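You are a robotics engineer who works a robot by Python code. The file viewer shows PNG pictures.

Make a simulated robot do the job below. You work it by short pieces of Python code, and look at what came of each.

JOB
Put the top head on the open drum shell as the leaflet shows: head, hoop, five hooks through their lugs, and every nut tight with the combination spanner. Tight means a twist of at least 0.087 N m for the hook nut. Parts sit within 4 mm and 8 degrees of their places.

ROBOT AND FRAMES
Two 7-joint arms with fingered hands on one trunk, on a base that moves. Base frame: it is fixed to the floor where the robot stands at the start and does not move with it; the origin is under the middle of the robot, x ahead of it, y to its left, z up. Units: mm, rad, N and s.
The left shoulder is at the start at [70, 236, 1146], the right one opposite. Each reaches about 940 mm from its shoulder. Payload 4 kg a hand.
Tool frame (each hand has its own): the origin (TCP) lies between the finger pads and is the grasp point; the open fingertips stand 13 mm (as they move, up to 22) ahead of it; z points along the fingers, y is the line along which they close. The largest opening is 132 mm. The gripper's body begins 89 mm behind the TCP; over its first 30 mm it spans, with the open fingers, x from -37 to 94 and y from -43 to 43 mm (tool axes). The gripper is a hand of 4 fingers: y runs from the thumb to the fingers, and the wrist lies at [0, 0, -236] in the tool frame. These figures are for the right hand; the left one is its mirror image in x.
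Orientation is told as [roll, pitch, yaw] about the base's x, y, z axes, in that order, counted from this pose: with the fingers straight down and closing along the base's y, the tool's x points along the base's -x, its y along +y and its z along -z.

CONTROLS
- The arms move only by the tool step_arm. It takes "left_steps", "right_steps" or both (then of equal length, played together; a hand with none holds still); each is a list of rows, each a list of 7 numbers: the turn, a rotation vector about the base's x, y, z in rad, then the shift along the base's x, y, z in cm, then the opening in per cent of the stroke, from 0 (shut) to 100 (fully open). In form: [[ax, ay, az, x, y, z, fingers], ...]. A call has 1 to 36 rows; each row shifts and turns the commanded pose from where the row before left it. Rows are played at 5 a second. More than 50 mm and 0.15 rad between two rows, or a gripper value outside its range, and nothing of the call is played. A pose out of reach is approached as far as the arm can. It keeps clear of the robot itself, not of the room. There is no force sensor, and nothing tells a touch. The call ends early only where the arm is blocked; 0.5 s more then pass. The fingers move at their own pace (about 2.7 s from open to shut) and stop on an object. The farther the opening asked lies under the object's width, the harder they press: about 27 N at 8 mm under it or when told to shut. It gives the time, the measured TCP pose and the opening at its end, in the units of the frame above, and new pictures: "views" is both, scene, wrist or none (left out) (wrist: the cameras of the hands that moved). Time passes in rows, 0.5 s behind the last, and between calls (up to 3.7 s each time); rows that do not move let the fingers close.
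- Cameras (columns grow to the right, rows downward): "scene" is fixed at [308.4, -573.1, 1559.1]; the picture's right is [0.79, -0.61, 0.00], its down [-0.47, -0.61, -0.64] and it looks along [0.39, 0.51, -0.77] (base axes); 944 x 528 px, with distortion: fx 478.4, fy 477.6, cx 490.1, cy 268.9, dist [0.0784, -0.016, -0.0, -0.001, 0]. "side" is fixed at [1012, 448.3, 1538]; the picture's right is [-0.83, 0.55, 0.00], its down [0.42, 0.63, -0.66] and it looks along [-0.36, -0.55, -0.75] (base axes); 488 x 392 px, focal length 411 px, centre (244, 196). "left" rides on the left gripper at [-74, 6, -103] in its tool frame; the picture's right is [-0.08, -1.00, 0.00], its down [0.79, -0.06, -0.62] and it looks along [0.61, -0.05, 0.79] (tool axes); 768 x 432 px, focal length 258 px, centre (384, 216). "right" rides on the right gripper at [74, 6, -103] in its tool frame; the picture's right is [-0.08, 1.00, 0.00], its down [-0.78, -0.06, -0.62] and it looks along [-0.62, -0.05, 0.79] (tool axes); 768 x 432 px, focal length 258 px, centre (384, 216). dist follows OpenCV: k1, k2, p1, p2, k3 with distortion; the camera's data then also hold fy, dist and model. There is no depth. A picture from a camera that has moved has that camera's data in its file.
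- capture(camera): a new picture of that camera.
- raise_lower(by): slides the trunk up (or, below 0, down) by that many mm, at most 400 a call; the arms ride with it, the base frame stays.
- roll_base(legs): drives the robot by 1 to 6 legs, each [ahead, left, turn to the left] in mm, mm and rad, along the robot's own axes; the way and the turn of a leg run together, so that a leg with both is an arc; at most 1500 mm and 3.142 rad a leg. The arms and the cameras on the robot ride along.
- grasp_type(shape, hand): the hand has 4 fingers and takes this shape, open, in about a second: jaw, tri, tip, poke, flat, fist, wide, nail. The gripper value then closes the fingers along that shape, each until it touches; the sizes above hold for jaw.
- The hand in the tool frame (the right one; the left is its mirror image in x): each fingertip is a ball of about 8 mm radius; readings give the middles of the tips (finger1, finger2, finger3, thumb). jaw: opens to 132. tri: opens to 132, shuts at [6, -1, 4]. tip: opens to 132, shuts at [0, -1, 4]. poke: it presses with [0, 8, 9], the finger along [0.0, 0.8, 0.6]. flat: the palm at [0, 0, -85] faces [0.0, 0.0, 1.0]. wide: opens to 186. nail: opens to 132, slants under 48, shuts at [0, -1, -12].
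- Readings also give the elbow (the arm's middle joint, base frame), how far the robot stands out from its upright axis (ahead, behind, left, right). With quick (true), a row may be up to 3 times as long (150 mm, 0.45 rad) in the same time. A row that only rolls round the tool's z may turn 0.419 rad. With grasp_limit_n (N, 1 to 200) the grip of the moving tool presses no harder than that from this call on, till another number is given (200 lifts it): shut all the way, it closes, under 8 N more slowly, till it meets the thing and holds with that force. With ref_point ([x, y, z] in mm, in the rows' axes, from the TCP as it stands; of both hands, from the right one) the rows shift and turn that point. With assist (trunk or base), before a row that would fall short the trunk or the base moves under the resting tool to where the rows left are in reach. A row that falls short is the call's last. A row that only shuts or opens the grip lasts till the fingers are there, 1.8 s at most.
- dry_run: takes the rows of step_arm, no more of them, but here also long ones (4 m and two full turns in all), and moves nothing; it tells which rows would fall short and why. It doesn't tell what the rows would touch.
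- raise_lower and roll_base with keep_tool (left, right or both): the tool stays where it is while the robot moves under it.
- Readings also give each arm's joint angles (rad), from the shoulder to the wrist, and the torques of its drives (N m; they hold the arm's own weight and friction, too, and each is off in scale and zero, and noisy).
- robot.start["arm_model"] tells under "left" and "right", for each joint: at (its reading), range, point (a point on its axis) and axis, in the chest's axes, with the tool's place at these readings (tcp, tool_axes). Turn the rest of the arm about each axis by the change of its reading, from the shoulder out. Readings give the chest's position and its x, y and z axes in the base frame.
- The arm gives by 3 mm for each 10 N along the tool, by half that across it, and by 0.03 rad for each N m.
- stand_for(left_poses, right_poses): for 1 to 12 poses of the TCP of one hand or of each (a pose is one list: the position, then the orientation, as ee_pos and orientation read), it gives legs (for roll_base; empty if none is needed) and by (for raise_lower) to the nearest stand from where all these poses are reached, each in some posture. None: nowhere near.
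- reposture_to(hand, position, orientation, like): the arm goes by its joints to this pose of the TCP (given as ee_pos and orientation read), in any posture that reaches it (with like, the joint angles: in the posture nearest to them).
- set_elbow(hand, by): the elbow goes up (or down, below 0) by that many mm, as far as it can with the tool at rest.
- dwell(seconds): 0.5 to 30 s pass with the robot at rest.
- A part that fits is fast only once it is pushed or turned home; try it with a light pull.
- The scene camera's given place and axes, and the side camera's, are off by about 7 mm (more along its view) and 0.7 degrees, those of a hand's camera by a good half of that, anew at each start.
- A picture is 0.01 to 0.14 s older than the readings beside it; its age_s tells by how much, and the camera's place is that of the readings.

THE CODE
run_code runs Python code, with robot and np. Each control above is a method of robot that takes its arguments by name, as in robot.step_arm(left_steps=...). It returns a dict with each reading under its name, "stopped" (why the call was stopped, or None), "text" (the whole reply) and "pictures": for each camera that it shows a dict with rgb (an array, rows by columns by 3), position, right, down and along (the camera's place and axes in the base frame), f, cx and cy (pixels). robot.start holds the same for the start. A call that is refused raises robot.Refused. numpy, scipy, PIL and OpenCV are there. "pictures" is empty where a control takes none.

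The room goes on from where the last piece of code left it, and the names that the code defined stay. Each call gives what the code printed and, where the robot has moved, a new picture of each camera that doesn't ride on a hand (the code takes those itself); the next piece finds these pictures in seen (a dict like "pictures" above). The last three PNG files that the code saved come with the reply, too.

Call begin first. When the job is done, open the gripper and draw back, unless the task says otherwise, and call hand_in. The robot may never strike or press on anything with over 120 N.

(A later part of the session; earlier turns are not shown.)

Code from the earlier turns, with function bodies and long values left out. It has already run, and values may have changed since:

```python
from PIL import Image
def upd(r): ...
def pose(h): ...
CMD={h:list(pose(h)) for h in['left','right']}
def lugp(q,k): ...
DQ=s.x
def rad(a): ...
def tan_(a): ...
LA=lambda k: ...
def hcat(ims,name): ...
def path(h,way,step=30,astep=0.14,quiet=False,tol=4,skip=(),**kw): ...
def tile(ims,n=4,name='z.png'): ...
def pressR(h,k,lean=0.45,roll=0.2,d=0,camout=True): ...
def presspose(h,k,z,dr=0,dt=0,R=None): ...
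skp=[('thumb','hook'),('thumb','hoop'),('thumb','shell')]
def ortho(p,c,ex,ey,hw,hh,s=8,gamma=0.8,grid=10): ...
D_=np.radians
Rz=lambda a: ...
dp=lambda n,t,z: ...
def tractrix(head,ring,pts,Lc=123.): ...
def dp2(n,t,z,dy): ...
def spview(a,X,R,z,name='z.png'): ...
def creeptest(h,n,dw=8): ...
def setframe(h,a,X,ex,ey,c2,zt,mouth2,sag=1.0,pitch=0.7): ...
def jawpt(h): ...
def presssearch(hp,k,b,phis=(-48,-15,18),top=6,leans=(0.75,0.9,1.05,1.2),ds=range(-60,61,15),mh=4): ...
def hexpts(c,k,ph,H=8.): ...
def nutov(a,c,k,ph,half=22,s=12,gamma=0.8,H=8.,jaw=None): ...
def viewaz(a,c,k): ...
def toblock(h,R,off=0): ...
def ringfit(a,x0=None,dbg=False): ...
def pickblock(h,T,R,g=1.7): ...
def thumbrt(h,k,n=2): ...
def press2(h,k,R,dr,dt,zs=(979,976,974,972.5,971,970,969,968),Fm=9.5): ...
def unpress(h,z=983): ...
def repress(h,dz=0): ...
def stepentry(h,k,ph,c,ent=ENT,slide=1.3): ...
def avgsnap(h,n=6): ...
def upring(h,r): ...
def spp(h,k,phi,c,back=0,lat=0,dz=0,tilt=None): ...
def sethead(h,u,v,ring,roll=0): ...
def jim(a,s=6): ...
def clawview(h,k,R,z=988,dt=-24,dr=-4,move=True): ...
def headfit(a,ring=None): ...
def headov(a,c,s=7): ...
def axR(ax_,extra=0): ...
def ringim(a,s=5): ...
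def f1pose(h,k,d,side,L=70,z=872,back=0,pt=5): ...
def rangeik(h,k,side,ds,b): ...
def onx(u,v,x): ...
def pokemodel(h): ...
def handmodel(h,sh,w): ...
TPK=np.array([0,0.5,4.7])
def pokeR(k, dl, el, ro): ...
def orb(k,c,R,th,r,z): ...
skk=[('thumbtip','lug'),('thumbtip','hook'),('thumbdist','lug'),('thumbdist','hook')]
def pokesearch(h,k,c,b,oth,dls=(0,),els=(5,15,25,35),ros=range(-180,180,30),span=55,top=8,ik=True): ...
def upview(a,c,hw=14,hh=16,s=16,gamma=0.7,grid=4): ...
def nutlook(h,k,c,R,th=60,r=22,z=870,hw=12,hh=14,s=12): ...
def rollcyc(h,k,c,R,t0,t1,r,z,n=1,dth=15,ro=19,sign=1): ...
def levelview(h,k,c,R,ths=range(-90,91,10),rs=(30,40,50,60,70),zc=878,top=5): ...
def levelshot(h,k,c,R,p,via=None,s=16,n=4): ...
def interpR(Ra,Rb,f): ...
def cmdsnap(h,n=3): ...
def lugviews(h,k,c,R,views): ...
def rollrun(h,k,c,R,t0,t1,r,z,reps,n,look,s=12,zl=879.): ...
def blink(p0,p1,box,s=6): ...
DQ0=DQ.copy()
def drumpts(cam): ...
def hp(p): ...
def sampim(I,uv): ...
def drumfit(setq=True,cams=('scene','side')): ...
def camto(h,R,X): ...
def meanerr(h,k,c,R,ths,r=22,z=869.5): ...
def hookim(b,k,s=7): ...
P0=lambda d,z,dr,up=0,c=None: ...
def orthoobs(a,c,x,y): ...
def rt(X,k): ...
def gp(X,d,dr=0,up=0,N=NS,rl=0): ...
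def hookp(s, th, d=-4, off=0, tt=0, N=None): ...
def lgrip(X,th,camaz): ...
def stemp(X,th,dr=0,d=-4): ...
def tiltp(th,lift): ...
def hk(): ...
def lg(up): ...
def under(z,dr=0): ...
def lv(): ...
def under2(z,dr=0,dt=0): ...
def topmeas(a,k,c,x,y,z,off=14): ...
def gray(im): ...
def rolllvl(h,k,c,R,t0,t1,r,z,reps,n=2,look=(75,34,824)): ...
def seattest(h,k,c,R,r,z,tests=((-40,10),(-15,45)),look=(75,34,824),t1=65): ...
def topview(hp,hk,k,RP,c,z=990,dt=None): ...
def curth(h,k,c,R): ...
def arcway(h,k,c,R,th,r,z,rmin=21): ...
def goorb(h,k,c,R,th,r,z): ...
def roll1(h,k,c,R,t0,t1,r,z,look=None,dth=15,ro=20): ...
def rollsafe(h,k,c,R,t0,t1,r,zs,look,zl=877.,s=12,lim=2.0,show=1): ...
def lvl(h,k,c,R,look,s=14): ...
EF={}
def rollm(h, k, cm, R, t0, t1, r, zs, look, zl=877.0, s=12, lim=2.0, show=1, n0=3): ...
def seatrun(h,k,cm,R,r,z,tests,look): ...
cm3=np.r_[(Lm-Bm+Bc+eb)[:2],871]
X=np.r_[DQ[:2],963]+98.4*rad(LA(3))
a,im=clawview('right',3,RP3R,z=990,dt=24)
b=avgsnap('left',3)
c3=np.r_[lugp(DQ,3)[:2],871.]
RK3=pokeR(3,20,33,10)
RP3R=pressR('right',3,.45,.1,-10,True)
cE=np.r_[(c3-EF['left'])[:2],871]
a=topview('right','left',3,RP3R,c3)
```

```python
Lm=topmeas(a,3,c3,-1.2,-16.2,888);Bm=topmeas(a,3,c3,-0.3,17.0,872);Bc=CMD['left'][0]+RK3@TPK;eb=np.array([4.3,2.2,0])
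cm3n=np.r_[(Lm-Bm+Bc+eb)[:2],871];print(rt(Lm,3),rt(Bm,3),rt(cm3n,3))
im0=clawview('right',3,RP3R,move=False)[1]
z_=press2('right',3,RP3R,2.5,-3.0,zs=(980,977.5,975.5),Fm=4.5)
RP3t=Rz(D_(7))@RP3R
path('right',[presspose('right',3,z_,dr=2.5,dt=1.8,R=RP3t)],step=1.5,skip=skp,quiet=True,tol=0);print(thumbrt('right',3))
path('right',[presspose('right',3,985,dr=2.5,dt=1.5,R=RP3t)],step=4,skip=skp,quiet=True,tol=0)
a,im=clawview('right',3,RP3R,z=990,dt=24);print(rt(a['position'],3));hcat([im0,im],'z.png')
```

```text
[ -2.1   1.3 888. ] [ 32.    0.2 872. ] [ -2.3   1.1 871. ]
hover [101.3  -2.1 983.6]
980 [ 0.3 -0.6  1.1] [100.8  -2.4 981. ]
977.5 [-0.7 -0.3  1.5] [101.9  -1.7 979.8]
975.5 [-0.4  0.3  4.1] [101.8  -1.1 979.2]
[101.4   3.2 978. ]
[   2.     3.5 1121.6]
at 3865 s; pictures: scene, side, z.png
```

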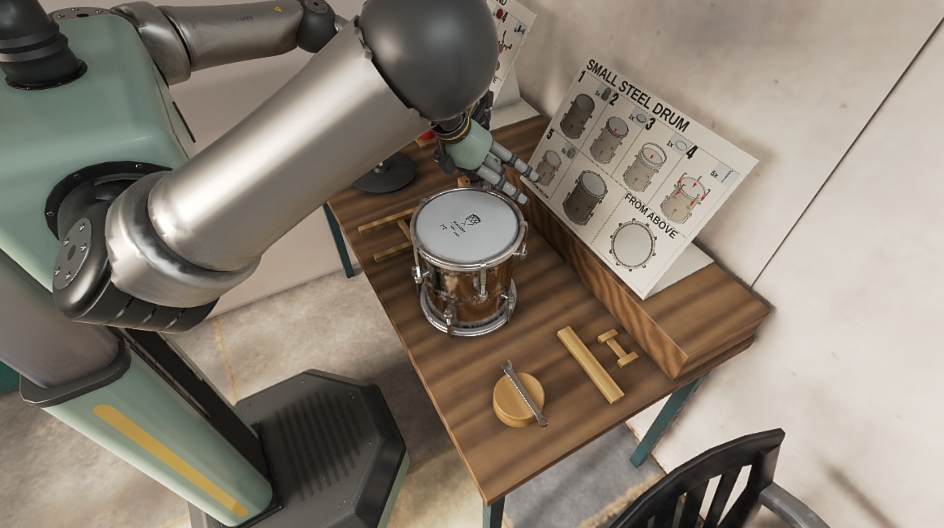

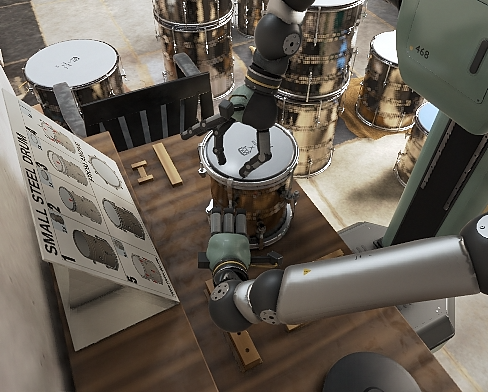

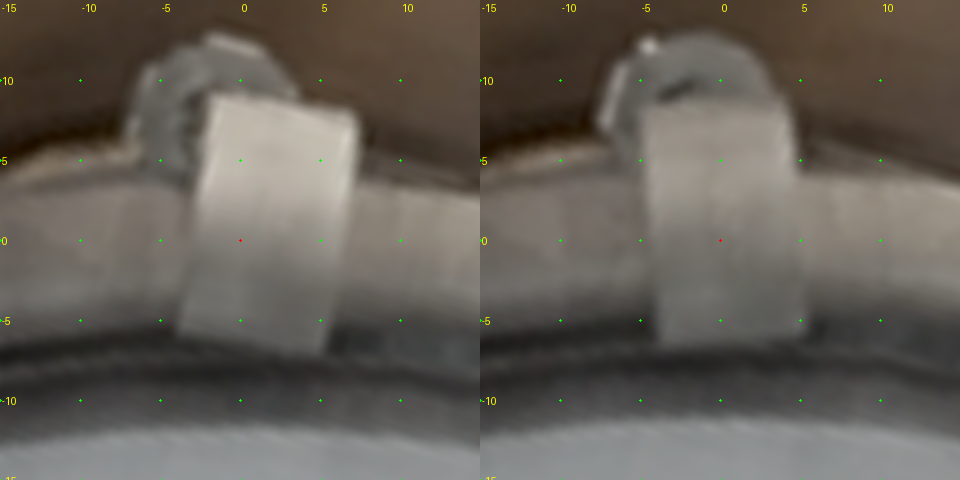

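```python
z_=press2('right',3,RP3R,2.6,-0.3,zs=(979,976,974,972.5,971.5),Fm=10)
cm3=cm3n.copy();EF['left']=np.array([4.4,2.2,-1.8]);cE=np.r_[(cm3-EF['left'])[:2],871];ims=[]
for v_ in[(-52,31,868),(-55,36,836),(30,34,850)]:
    goorb('left',3,cE,RK3,*v_);upd(robot.dwell(seconds=0.5));b=cmdsnap('left',3);v=b['position']-np.r_[c3[:2],879];print(np.round(b['meas']['tp']-b['tp'],1),'el',round(np.degrees(np.arctan2(v[2],np.hypot(*v[:2]))),1),'az',round(viewaz(b,c3,3)));ims.append(upview(b['meas'],np.r_[cm3[:2],879],14,15,16))
hcat(ims,'z.png')
```

```text
hover [101.8   0.6 985.2]
979 [-1.   0.3  0.8] [101.2   0.3 982.4]
976 [-1.4 -0.2  1.3] [100.9   2.  978.5]
974 [-2.2  1.2  4.5] [100.9   1.3 979.1]
972.5 [-0.4  1.   5.6] [101.4   2.  978.1]
971.5 [-2.6  1.1  8.1] [101.2   3.5 978.2]
[ 3.9  2.6 -2.3] el 15.3 az 53
REFUSED clearance (-0.8, 'curl', 'lug3', 0)
Traceback (most recent call last):
  File "code539", line 4, in <module>
    goorb('left',3,cE,RK3,*v_);upd(robot.dwell(seconds=0.5));b=cmdsnap('left',3);v=b['position']-np.r_[c3[:2],879];print(np.round(b['meas']['tp']-b['tp'],1),'el',round(np.degrees(np.arctan2(v[2],np.hypot(*v[:2]))),1),'az',round(viewaz(b,c3,3)));ims.append(upview(b['meas'],np.r_[cm3[:2],879],14,15,16))
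    ~~~~~^^^^^^^^^^^^^^^^^^^^^
  File "code522", line 10, in goorb
    def goorb(h,k,c,R,th,r,z):path(h,arcway(h,k,c,R,th,r,z),step=20,skip=skk,quiet=True,tol=1.5)
                              ~~~~^^^^^^^^^^^^^^^^^^^^^^^^^^^^^^^^^^^^^^^^^^^^^^^^^^^^^^^^^^^^^^
  File "code63", line 67, in path
    if c[0]<tol:print('REFUSED clearance',c);raise Stop()
                                             ^^^^^^^^^^^^
Stop
at 3871 s; pictures: scene, side
```

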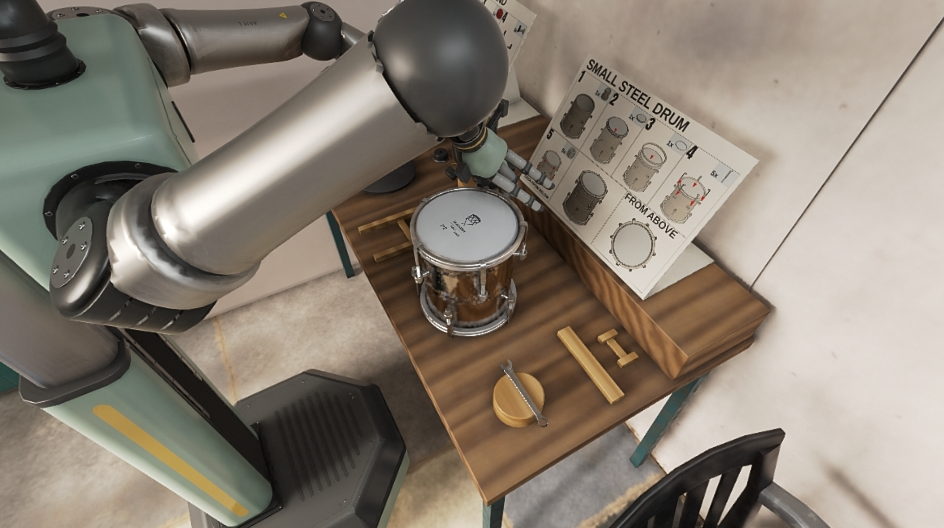

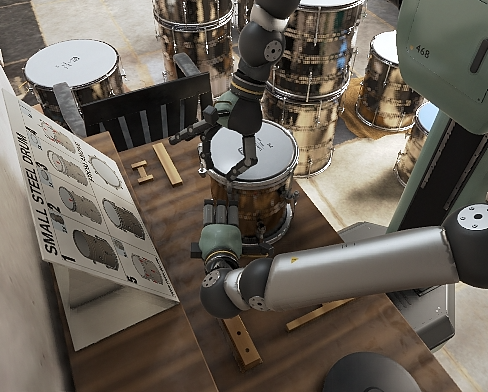

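```python
unpress('right',981)
z_=press2('right',3,RP3R,2.6,-2.6,zs=(977,974,971.3),Fm=11)
ims=[]
for v_ in[(-52,31,868),(-50,42,838),(20,34,860)]:
    goorb('left',3,cE,RK3,*v_);upd(robot.dwell(seconds=0.5));b=cmdsnap('left',3);v=b['position']-np.r_[c3[:2],879];print(np.round(b['meas']['tp']-b['tp'],1),'el',round(np.degrees(np.arctan2(v[2],np.hypot(*v[:2]))),1),'az',round(viewaz(b,c3,3)));ims.append(upview(b['meas'],np.r_[cm3[:2],879],14,15,16))
hcat(ims,'z.png')
```

```text
hover [100.2  -0.9 984.9]
977 [-0.4 -0.9  1.4] [100.5  -1.2 979.9]
974 [ 0.  -0.   3.9] [100.2   0.2 978.2]
971.3 [2.7 0.4 7. ] [101.3   1.2 978.3]
[ 2.9  2.2 -2.4] el 15.3 az 53
[ 3.   2.1 -1.7] el -0.4 az 47
[ 4.7  3.5 -2.5] el 8.4 az 58
at 3879 s; pictures: scene, side, z.png
```

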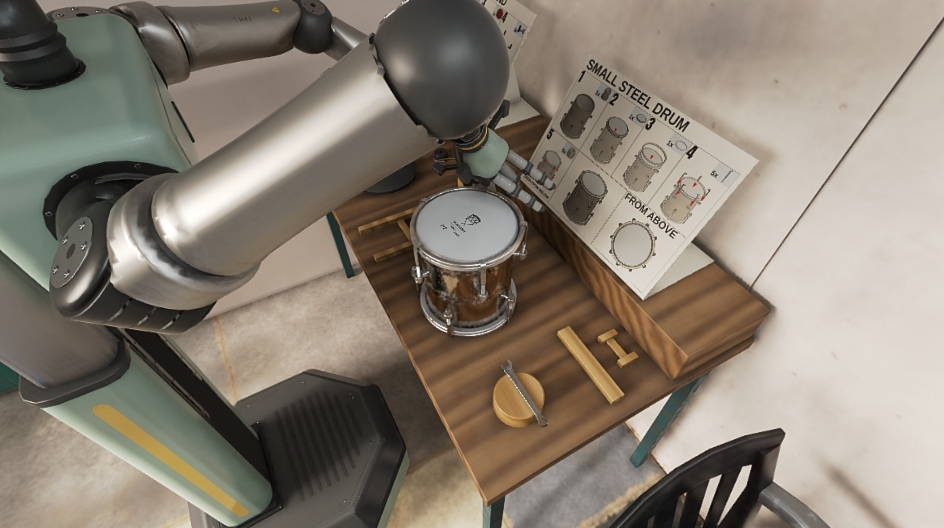

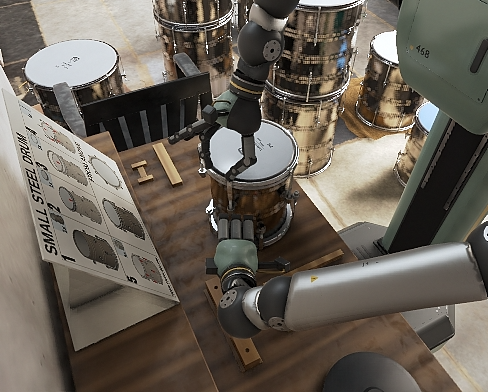

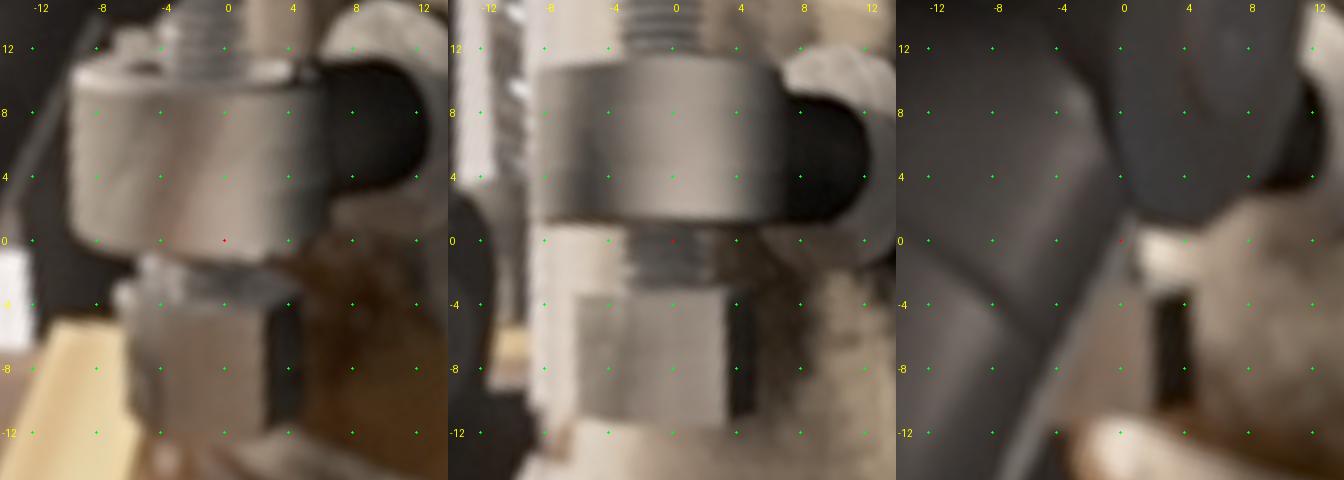

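```python
cm3=cm3n+0.4*rad(LA(3))-0.3*tan_(LA(3))
rollm('left',3,cm3,RK3,-35,80,11.0,[867.2,867.3,867.4,867.5,867.6],(-52,31,866),n0=2)
im1=Image.open('z.png').copy()
cE=np.r_[(cm3-EF['left'])[:2],871]
goorb('left',3,cE,RK3,-50,42,838);upd(robot.dwell(seconds=0.5));b=cmdsnap('left',3);upview(b['meas'],np.r_[cm3[:2],879],14,15,16).save('y.png')
goorb('left',3,cE,RK3,-52,31,868);print(thumbrt('right',3))
```

```text
867.2 -0.6 [ 3.6  3.4 -2.3] | 867.3 -1.8 [ 4.7  2.8 -2.1] | 867.4 -1.1 [ 5.1  2.6 -1.7] | 867.5 -0.1 [ 2.8  3.2 -1.5] | 867.6 -0.3 [ 1.5  3.4 -0.2] | 
err0 [ 4.   3.2 -1.1] errf [ 2.9  3.4 -1. ]
[100.9   0.4 978.6]
at 3902 s; pictures: scene, side, z.png, y.png
```

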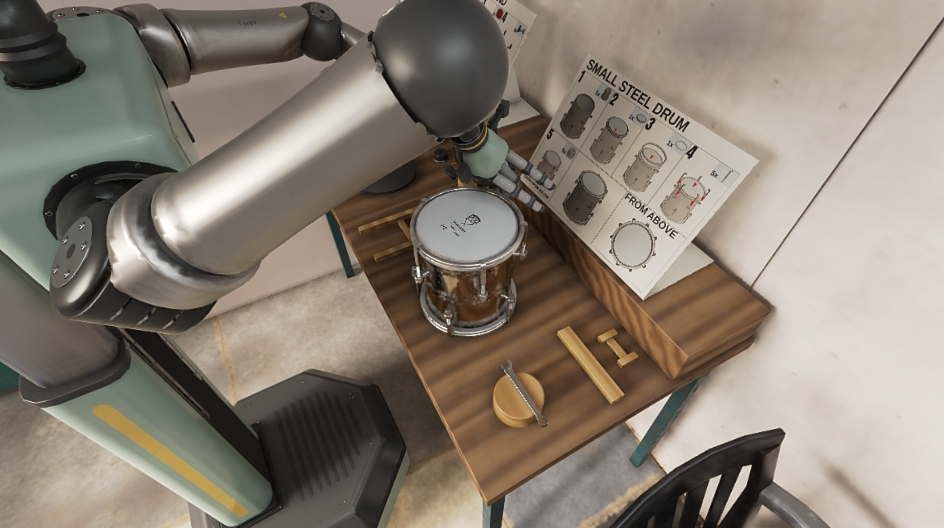

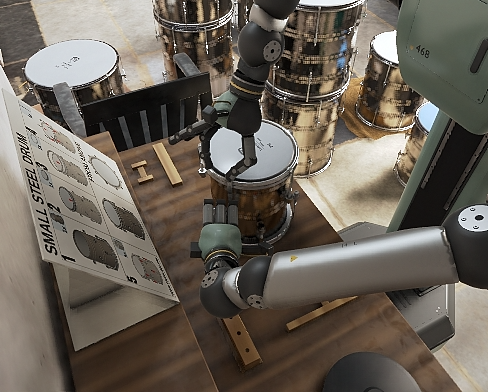

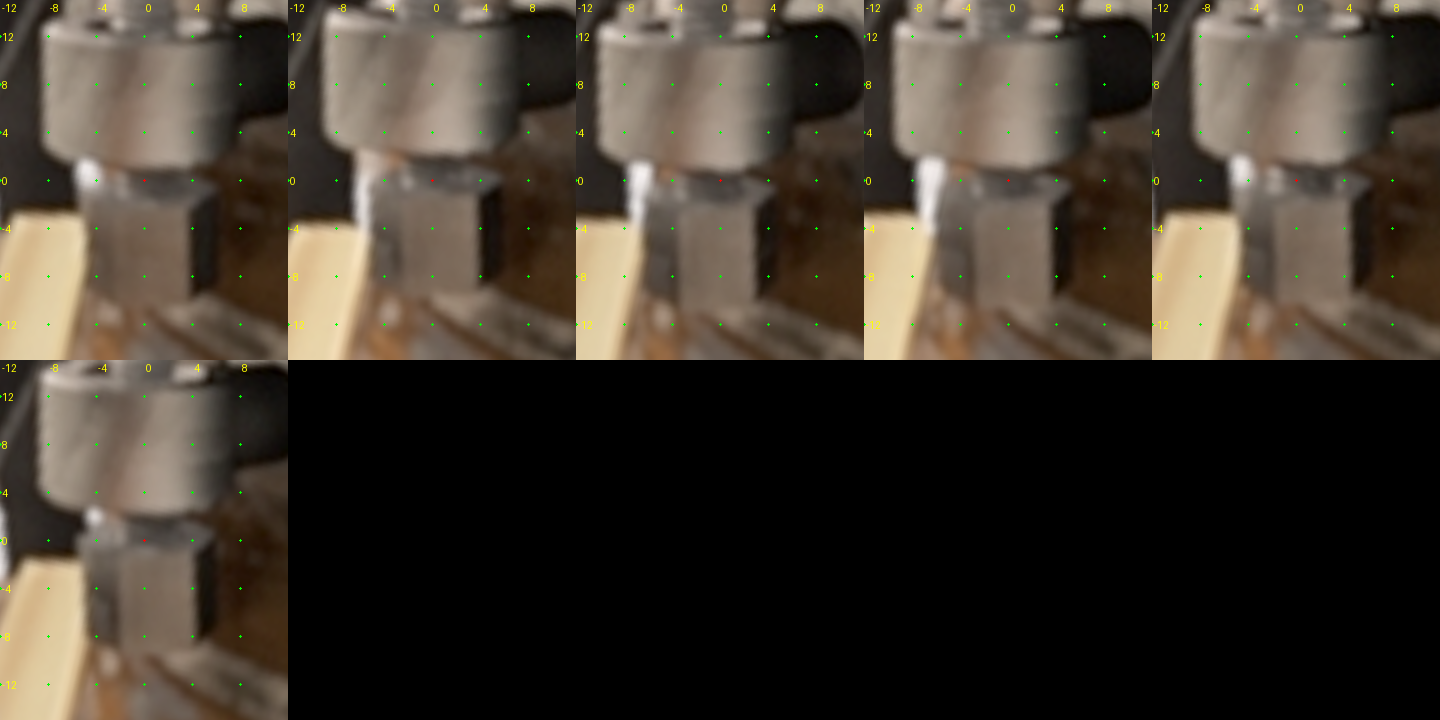

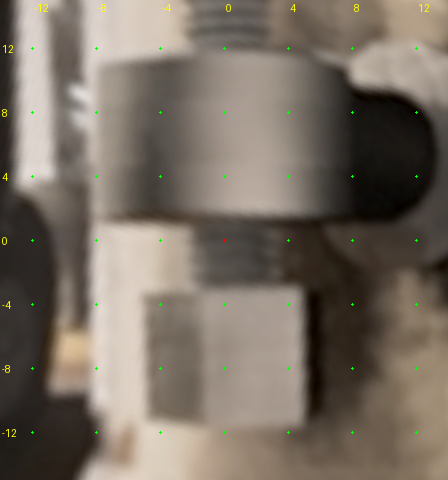

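```python
cE=np.r_[(cm3-EF['left'])[:2],871];ims=[];zz=867.5-EF['left'][2]
goorb('left',3,cE,RK3,-35,20,zz)
for th,r in[(-35,14),(-35,11),(-15,11),(5,11),(25,11),(45,11),(65,11),(80,11),(85,20)]:
    path('left',[orb(3,cE,RK3,th,r,zz)],step=5,skip=skk,quiet=True,tol=1.5);b=cmdsnap('left',2)
    ball=b['meas']['tp']+b['meas']['tR']@TPK;v=ball-cm3
    print(th,r,'meas th',round(np.degrees(np.arctan2(v@tan_(LA(3)),v@rad(LA(3))))),'r',round(np.hypot(*v[:2]),1),'z',round(ball[2],1))
    ims.append(upview(b['meas'],np.r_[cm3[:2],873],16,14,9))
tile(ims,5)
```

```text
-35 14 meas th -32 r 13.3 z 867.9
-35 11 meas th -26 r 12.1 z 867.6
-15 11 meas th -6 r 10.8 z 867.3
5 11 meas th 10 r 11.6 z 868.2
25 11 meas th 32 r 13.1 z 868.2
45 11 meas th 44 r 12.0 z 867.2
65 11 meas th 60 r 12.5 z 866.3
80 11 meas th 80 r 12.5 z 866.9
85 20 meas th 87 r 20.6 z 866.4
at 3910 s; pictures: scene, side, z.png
```

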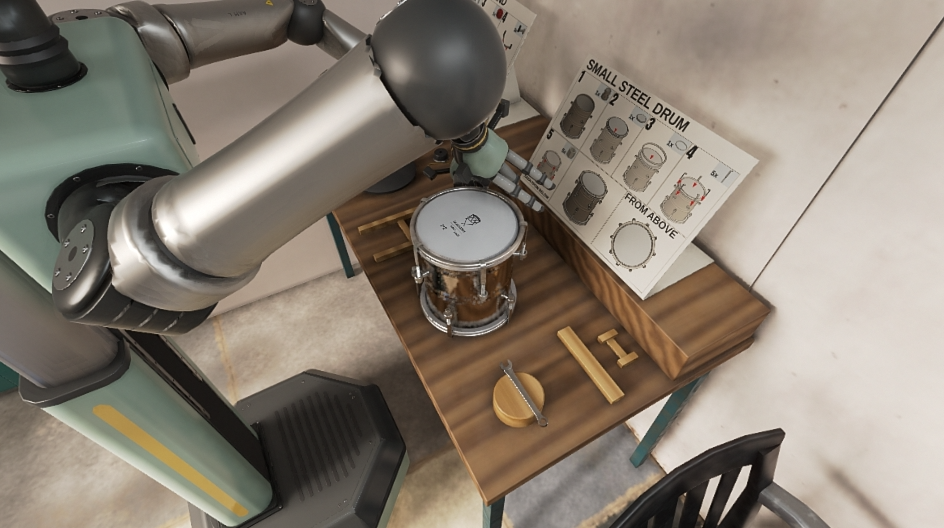

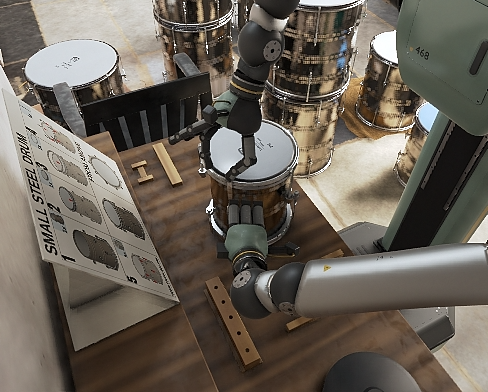

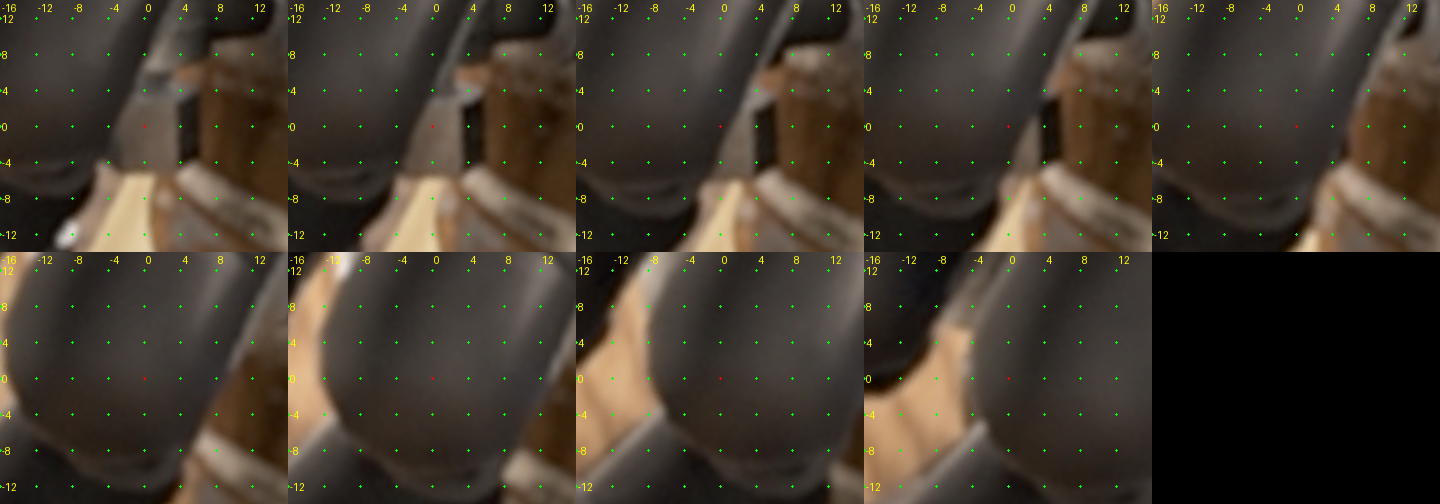

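```python
def lv(h,k,cm,R,look=(-50,42,838),back=(-52,31,868)):
    cE=np.r_[(cm-EF[h])[:2],871]
    goorb(h,k,cE,R,*back);goorb(h,k,cE,R,*look);upd(robot.dwell(seconds=0.5));b=cmdsnap(h,3);im=upview(b['meas'],np.r_[cm[:2],877],12,12,14)
    goorb(h,k,cE,R,*back);return im
ims=[lv('left',3,cm3,RK3)]
for r,z in[(10.6,867.5),(10.6,867.5),(10.3,867.5)]:
    cE=np.r_[(cm3-EF['left'])[:2],871]
    roll1('left',3,cE,RK3,-35,80,r,z-EF['left'][2]);e=pose('left')[0]-CMD['left'][0];print(np.round(e,1));EF['left']=0.8*EF['left']+0.2*e
    ims.append(lv('left',3,cm3,RK3))
tile(ims,4);print(thumbrt('right',3))
```

```text
[ 3.1  3.4 -1.9]
[ 2.6  2.2 -1.9]
[ 2.4  1.5 -1.1]
[101.5   0.3 978.7]
at 3932 s; pictures: scene, side, z.png
```

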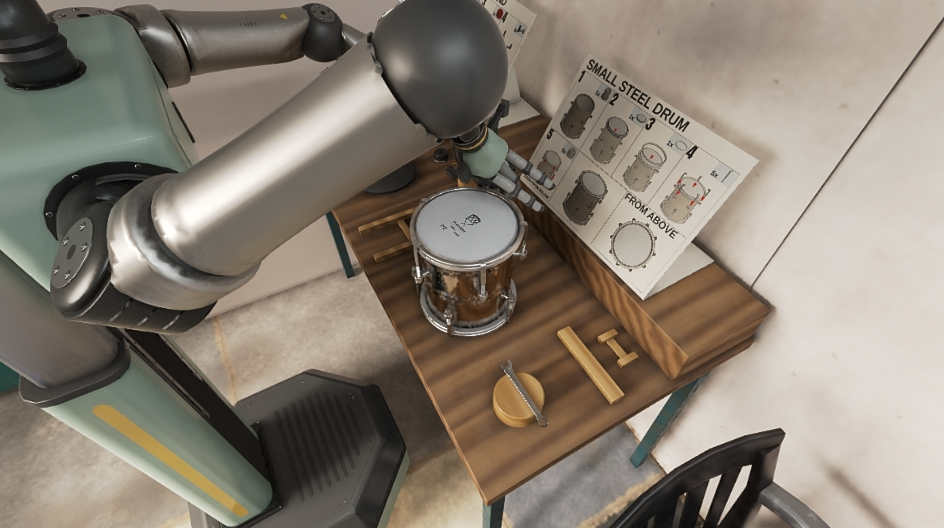

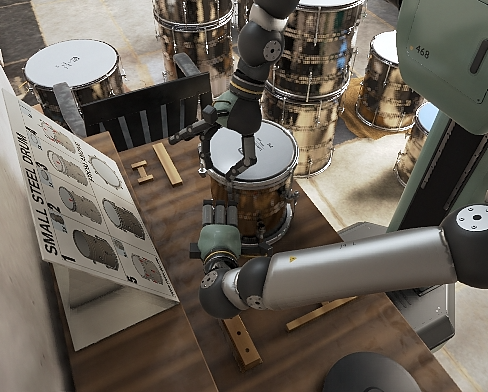

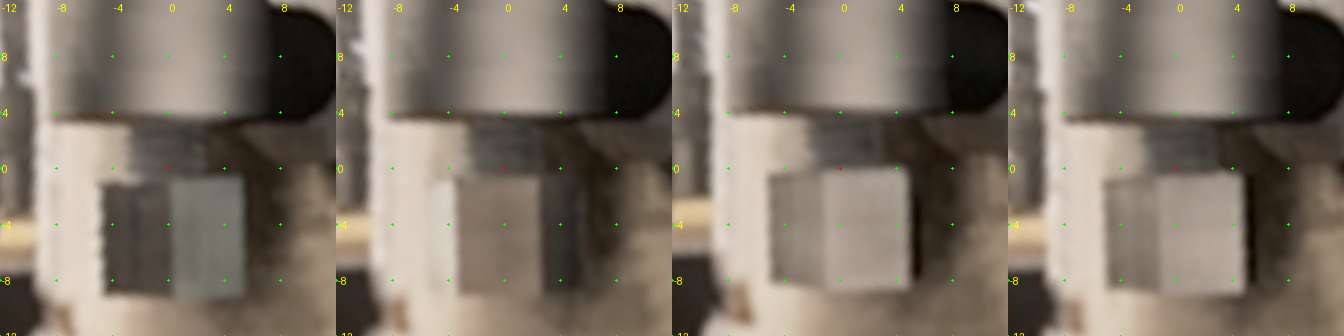

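```python
ims=[]
for t0,t1,r,z in[(-35,0,10.6,868.0),(5,40,10.6,868.0),(45,80,10.6,868.0),(-35,0,10.0,868.0),(5,40,10.0,868.0),(45,80,10.0,868.0)]:
    cE=np.r_[(cm3-EF['left'])[:2],871]
    roll1('left',3,cE,RK3,t0,t1,r,z-EF['left'][2]);e=pose('left')[0]-CMD['left'][0];print(np.round(e,1),end=' ');EF['left']=0.8*EF['left']+0.2*e
    ims.append(lv('left',3,cm3,RK3));e=pose('left')[0]-CMD['left'][0];print(np.round(e,1))
tile(ims,3);print(thumbrt('right',3),EF)
```

```text
[ 2.1  4.8 -1.5] [ 4.   2.8 -0.1]
[ 2.8  3.4 -0.9] [3.9 4.  0.6]
[2.2 4.  0.1] [ 2.6  3.4 -1.2]
[3.4 4.5 0.5] [ 3.1  4.1 -1.3]
[ 3.1  1.9 -0.9] [ 2.   3.6 -0.8]
[ 2.2  2.7 -0.4] [2.  4.  0.7]
[101.4   0.5 978.4] {'left': array([ 2.685,  3.159, -0.646])}
at 3964 s; pictures: scene, side, z.png
```

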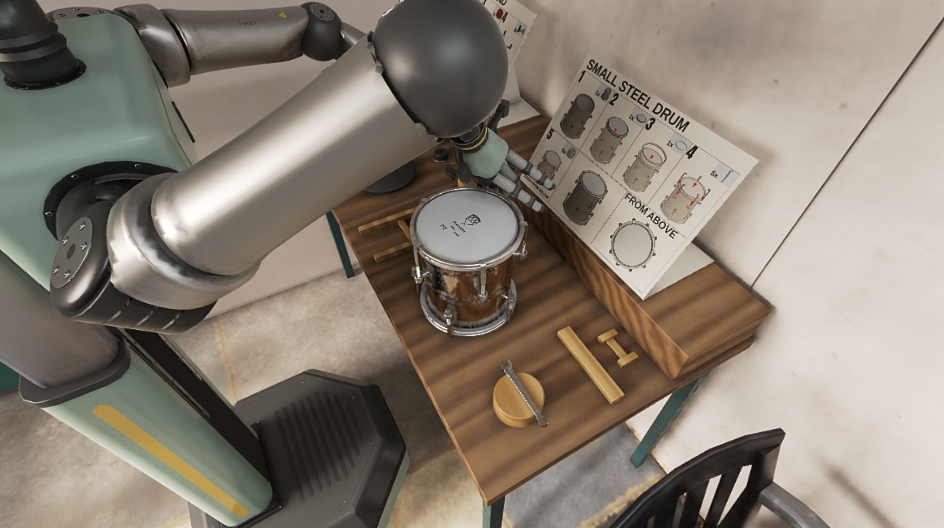

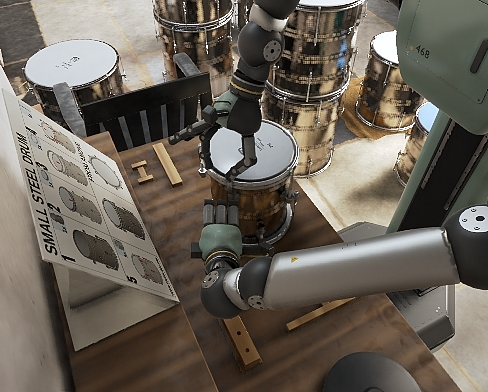

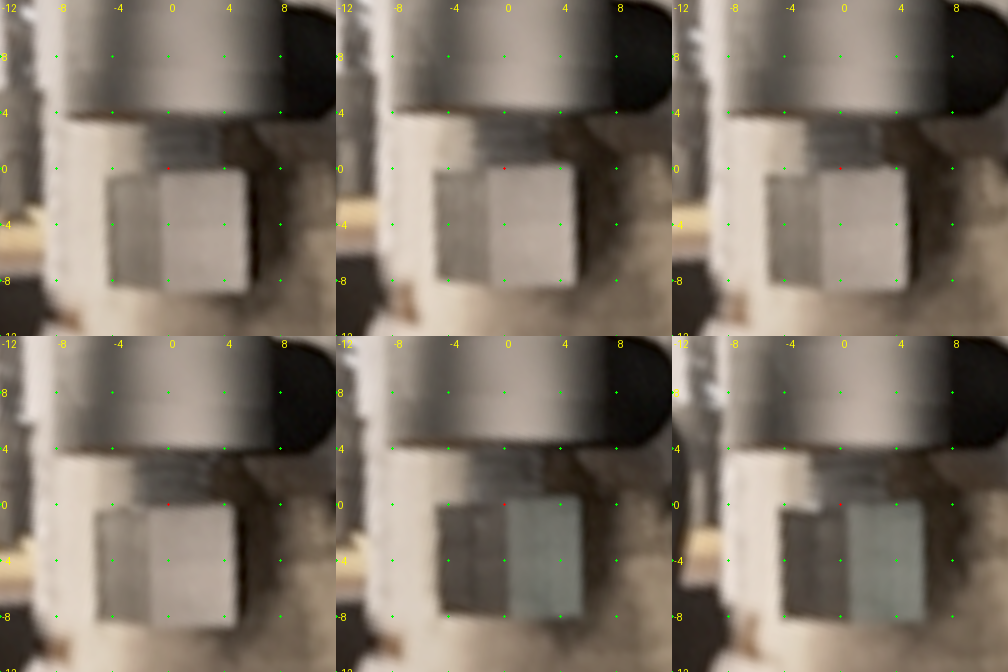

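```python
cm3=cm3-1.3*rad(LA(3)+D_(20))
ims=[]
for t0,t1,r,z in[(-35,80,10.6,868.0),(-35,80,10.6,868.0),(-35,80,10.6,868.1),(-35,80,10.6,868.2)]:
    cE=np.r_[(cm3-EF['left'])[:2],871]
    roll1('left',3,cE,RK3,t0,t1,r,z-EF['left'][2]);e=pose('left')[0]-CMD['left'][0];print(np.round(e,1),end=' ');EF['left']=0.85*EF['left']+0.15*e
    ims.append(lv('left',3,cm3,RK3));e=pose('left')[0]-CMD['left'][0];print(np.round(e,1));EF['left']=0.85*EF['left']+0.15*e
tile(ims,4);print(thumbrt('right',3),EF)
```

```text
[2.3 2.4 0.3] REFUSED clearance (1.1, 'curl', 'lug3', 0)
Traceback (most recent call last):
  File "code545", line 6, in <module>
    ims.append(lv('left',3,cm3,RK3));e=pose('left')[0]-CMD['left'][0];print(np.round(e,1));EF['left']=0.85*EF['left']+0.15*e
               ~~^^^^^^^^^^^^^^^^^^
  File "code543", line 3, in lv
    goorb(h,k,cE,R,*back);goorb(h,k,cE,R,*look);upd(robot.dwell(seconds=0.5));b=cmdsnap(h,3);im=upview(b['meas'],np.r_[cm[:2],877],12,12,14)
                          ~~~~~^^^^^^^^^^^^^^^^
  File "code522", line 10, in goorb
    def goorb(h,k,c,R,th,r,z):path(h,arcway(h,k,c,R,th,r,z),step=20,skip=skk,quiet=True,tol=1.5)
                              ~~~~^^^^^^^^^^^^^^^^^^^^^^^^^^^^^^^^^^^^^^^^^^^^^^^^^^^^^^^^^^^^^^
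  File "code63", line 67, in path
    if c[0]<tol:print('REFUSED clearance',c);raise Stop()
                                             ^^^^^^^^^^^^
Stop
at 3968 s; pictures: scene, side
```

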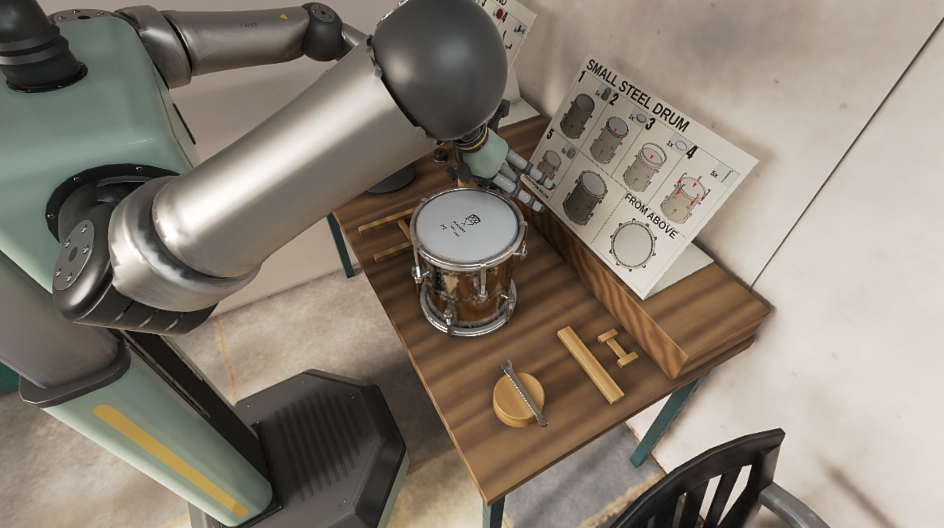

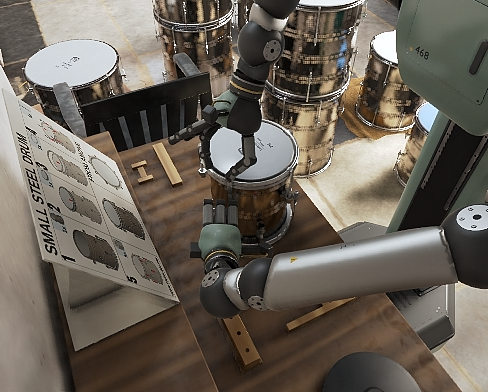

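```python
LK=dict(look=(-48,46,838),back=(-48,34,866))
def rl(seq,t0=-35,t1=80,every=1):
    ims=[]
    for i,(r,z) in enumerate(seq):
        cE=np.r_[(cm3-EF['left'])[:2],871]
        roll1('left',3,cE,RK3,t0,t1,r,z-EF['left'][2]);e=pose('left')[0]-CMD['left'][0];print(np.round(e,1),end=' ');EF['left']=0.85*EF['left']+0.15*e
        if (i+1)%every==0:
            ims.append(lv('left',3,cm3,RK3,**LK));e=pose('left')[0]-CMD['left'][0];print(np.round(e,1));EF['left']=0.85*EF['left']+0.15*e
    return ims
ims=[lv('left',3,cm3,RK3,**LK)]+rl([(10.6,868.0),(10.6,868.1),(10.6,868.2)])
tile(ims,4);print(thumbrt('right',3),EF)
```

```text
[ 2.4  4.2 -1.9] [ 3.9  5.  -1.3]
[ 1.8  3.6 -1.5] [ 2.9  2.5 -0.9]
[0.4 3.9 0.3] [ 2.8  4.  -1.2]
[101.2  -0.2 978.5] {'left': array([ 2.409,  3.519, -0.798])}
at 3989 s; pictures: scene, side, z.png
```

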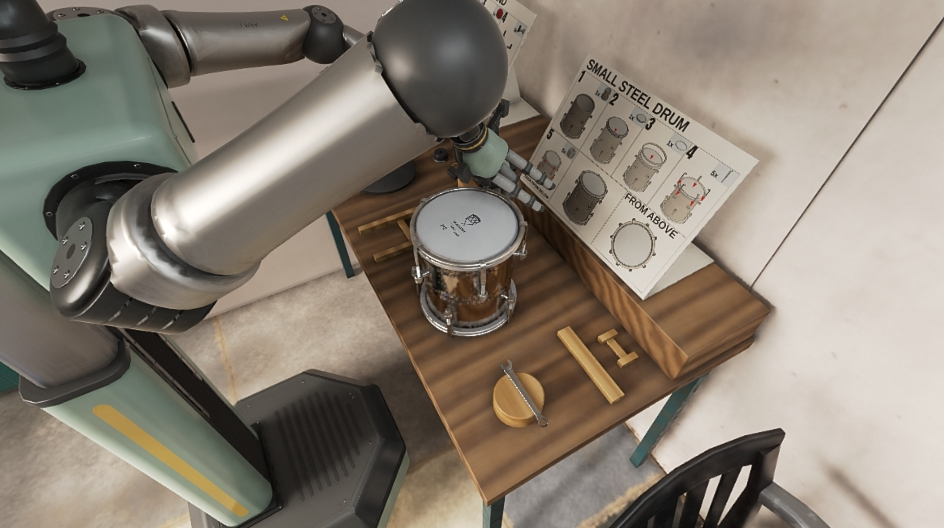

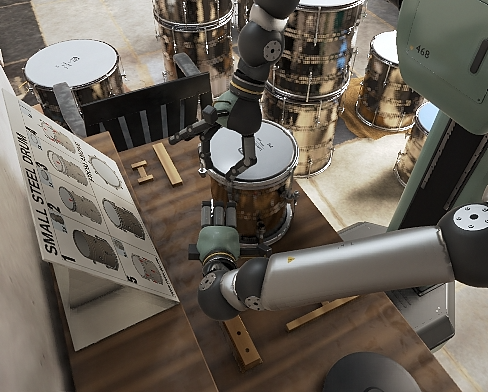

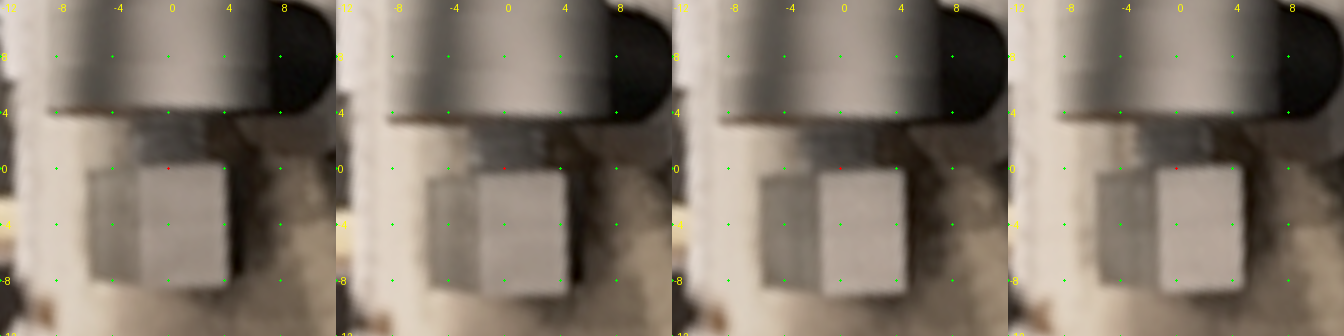

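```python
rollm('left',3,cm3,RK3,-35,80,10.6,list(np.round(868.3+0.11*np.arange(10),1)),(-48,34,866),show=3,n0=2)
lv('left',3,cm3,RK3,**LK).save('y.png');print(thumbrt('right',3))
```

```text
868.3 0.3 [ 2.4  4.3 -1.6] | 868.4 0.2 [ 3.1  3.6 -1.3] | 868.5 0.0 [ 3.6  4.7 -1.6] | 868.6 0.3 [ 1.5  3.5 -1.8] | 868.7 0.5 [ 3.7  3.1 -1.5] | 868.8 0.8 [ 2.4  4.7 -1.8] | 869.0 0.4 [ 1.7  4.3 -1.6] | 869.1 -0.2 [ 3.   5.6 -2.2] | 869.2 0.1 [ 1.7  3.7 -1.5] | 869.3 -0.2 [ 2.7  5.2 -0.6] | 
err0 [ 3.1  3.7 -2.1] errf [ 2.3  4.6 -1.2]
[102.    0.4 978.5]
at 4033 s; pictures: scene, side, z.png, y.png
```

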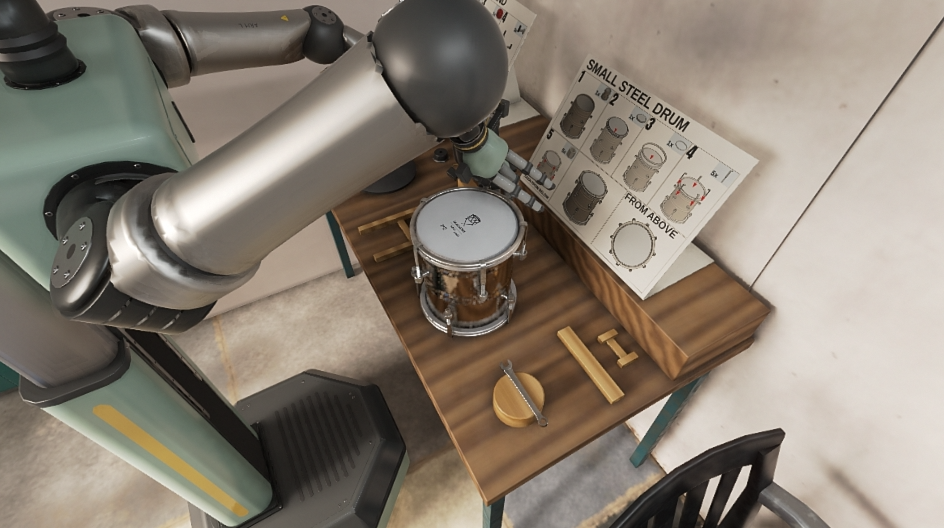

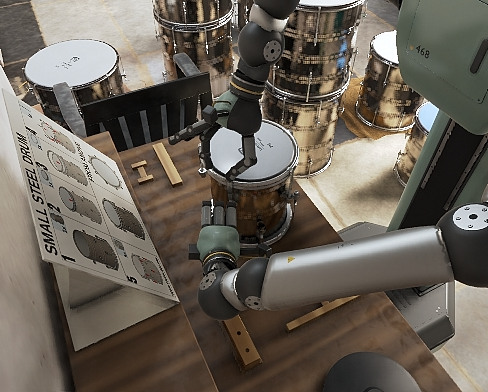

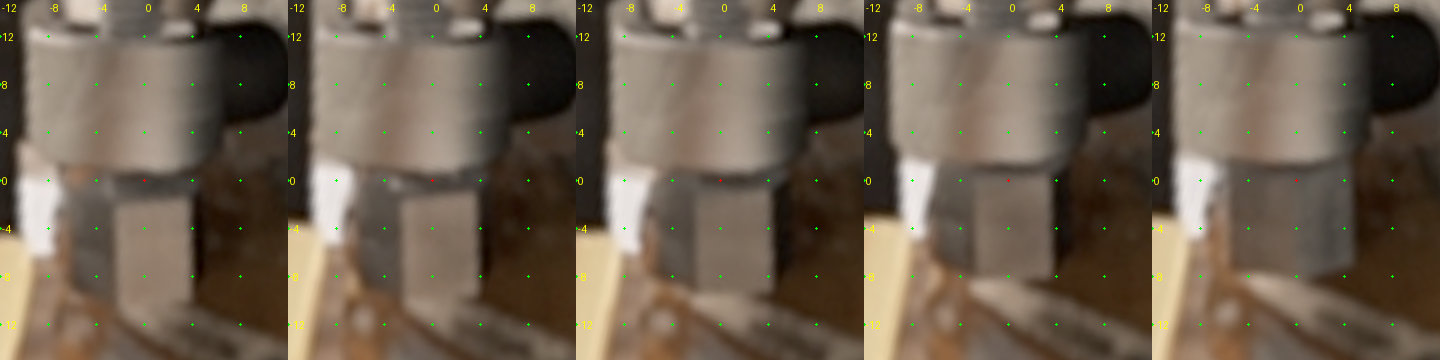

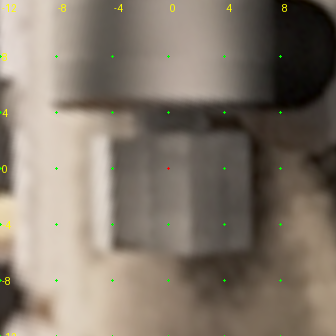

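```python
rollm('left',3,cm3,RK3,-35,80,10.6,list(np.round(869.6+0.11*np.arange(9),1)),(-48,34,866),show=3,n0=2)
lv('left',3,cm3,RK3,**LK).save('y.png');print(thumbrt('right',3))
```

```text
869.6 0.4 [ 1.1  3.2 -1.1] | 869.7 0.2 [ 1.4  4.8 -1.7] | 869.8 -0.2 [ 2.7  5.  -2.1] | 869.9 0.2 [ 2.4  4.7 -1.2] | 870.0 0.3 [ 1.9  4.4 -2. ] | 870.2 -0.2 [ 2.2  5.3 -1.6] | 870.3 -0.8 [ 2.9  6.1 -0.8] | 870.4 0.6 [ 0.8  4.5 -1.7] | 870.5 0.0 [ 3.4  4.2 -0.3] | 
err0 [ 2.   4.  -1.7] errf [ 1.7  4.7 -1.3]
[102.2   0.3 978.8]
at 4072 s; pictures: scene, side, z.png, y.png
```

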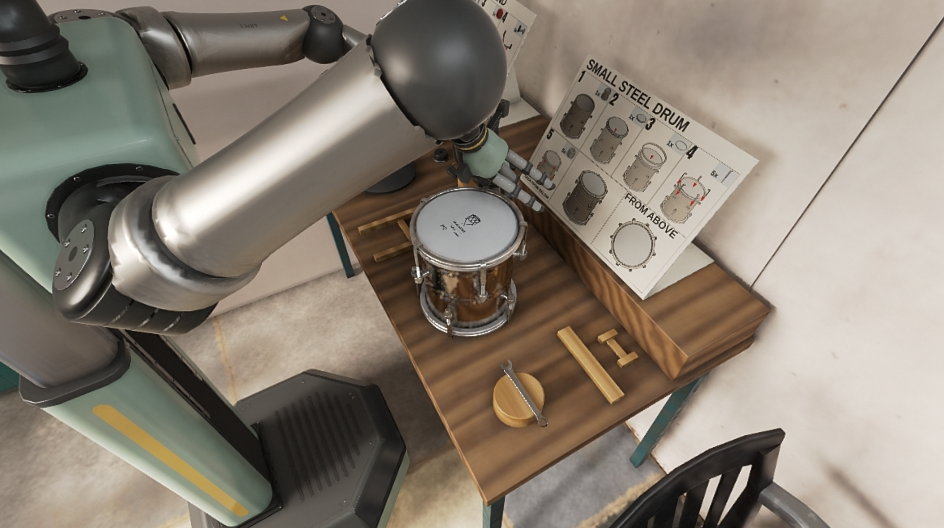

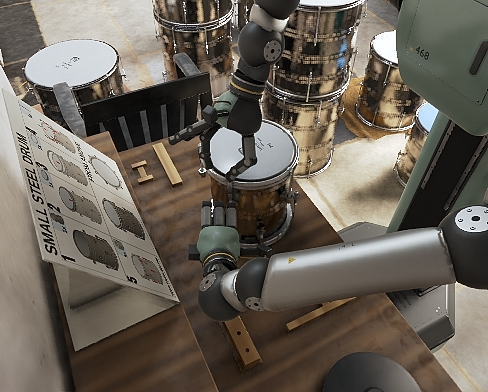

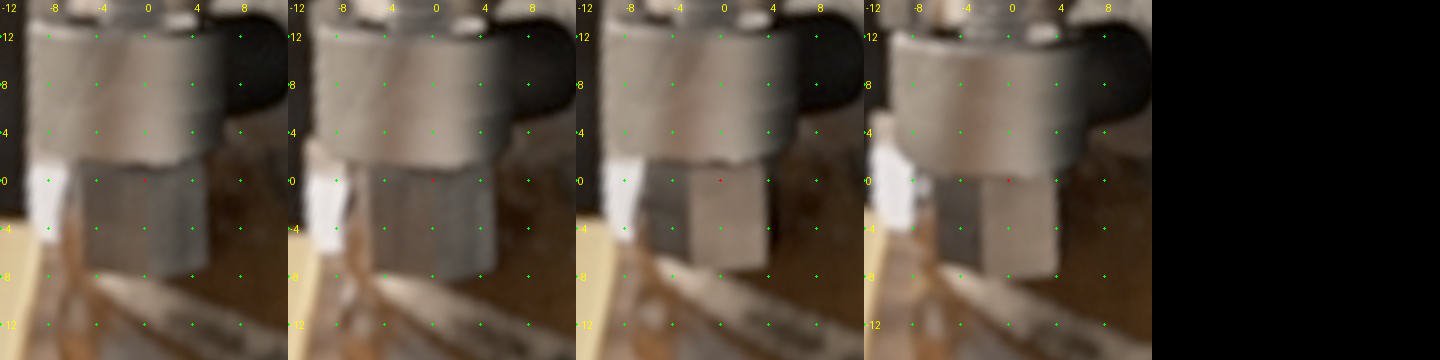

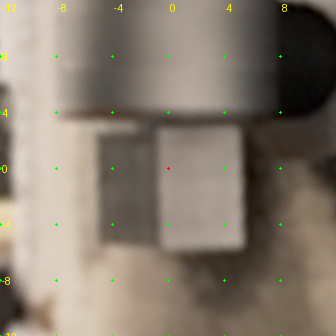

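```python
ims=rl([(10.4,870.4+0.05*i) for i in range(8)],every=2);tile(ims,4);print(thumbrt('right',3))
```

```text
[ 0.3  4.  -2.7] [ 0.5  5.2 -1.8] [ 1.3  5.7 -1.2]
[ 2.6  5.5 -1.2] [ 2.9  6.1 -1.1] [-0.2  7.  -0.7]
[2.  5.1 0.4] [ 0.4  6.8 -1.5] [ 0.3  5.7 -0.4]
[ 0.   4.6 -0.7] [ 2.   5.5 -1.4] [-0.2  4.4 -1.2]
[101.9   0.6 978.6]
at 4109 s; pictures: scene, side, z.png
```

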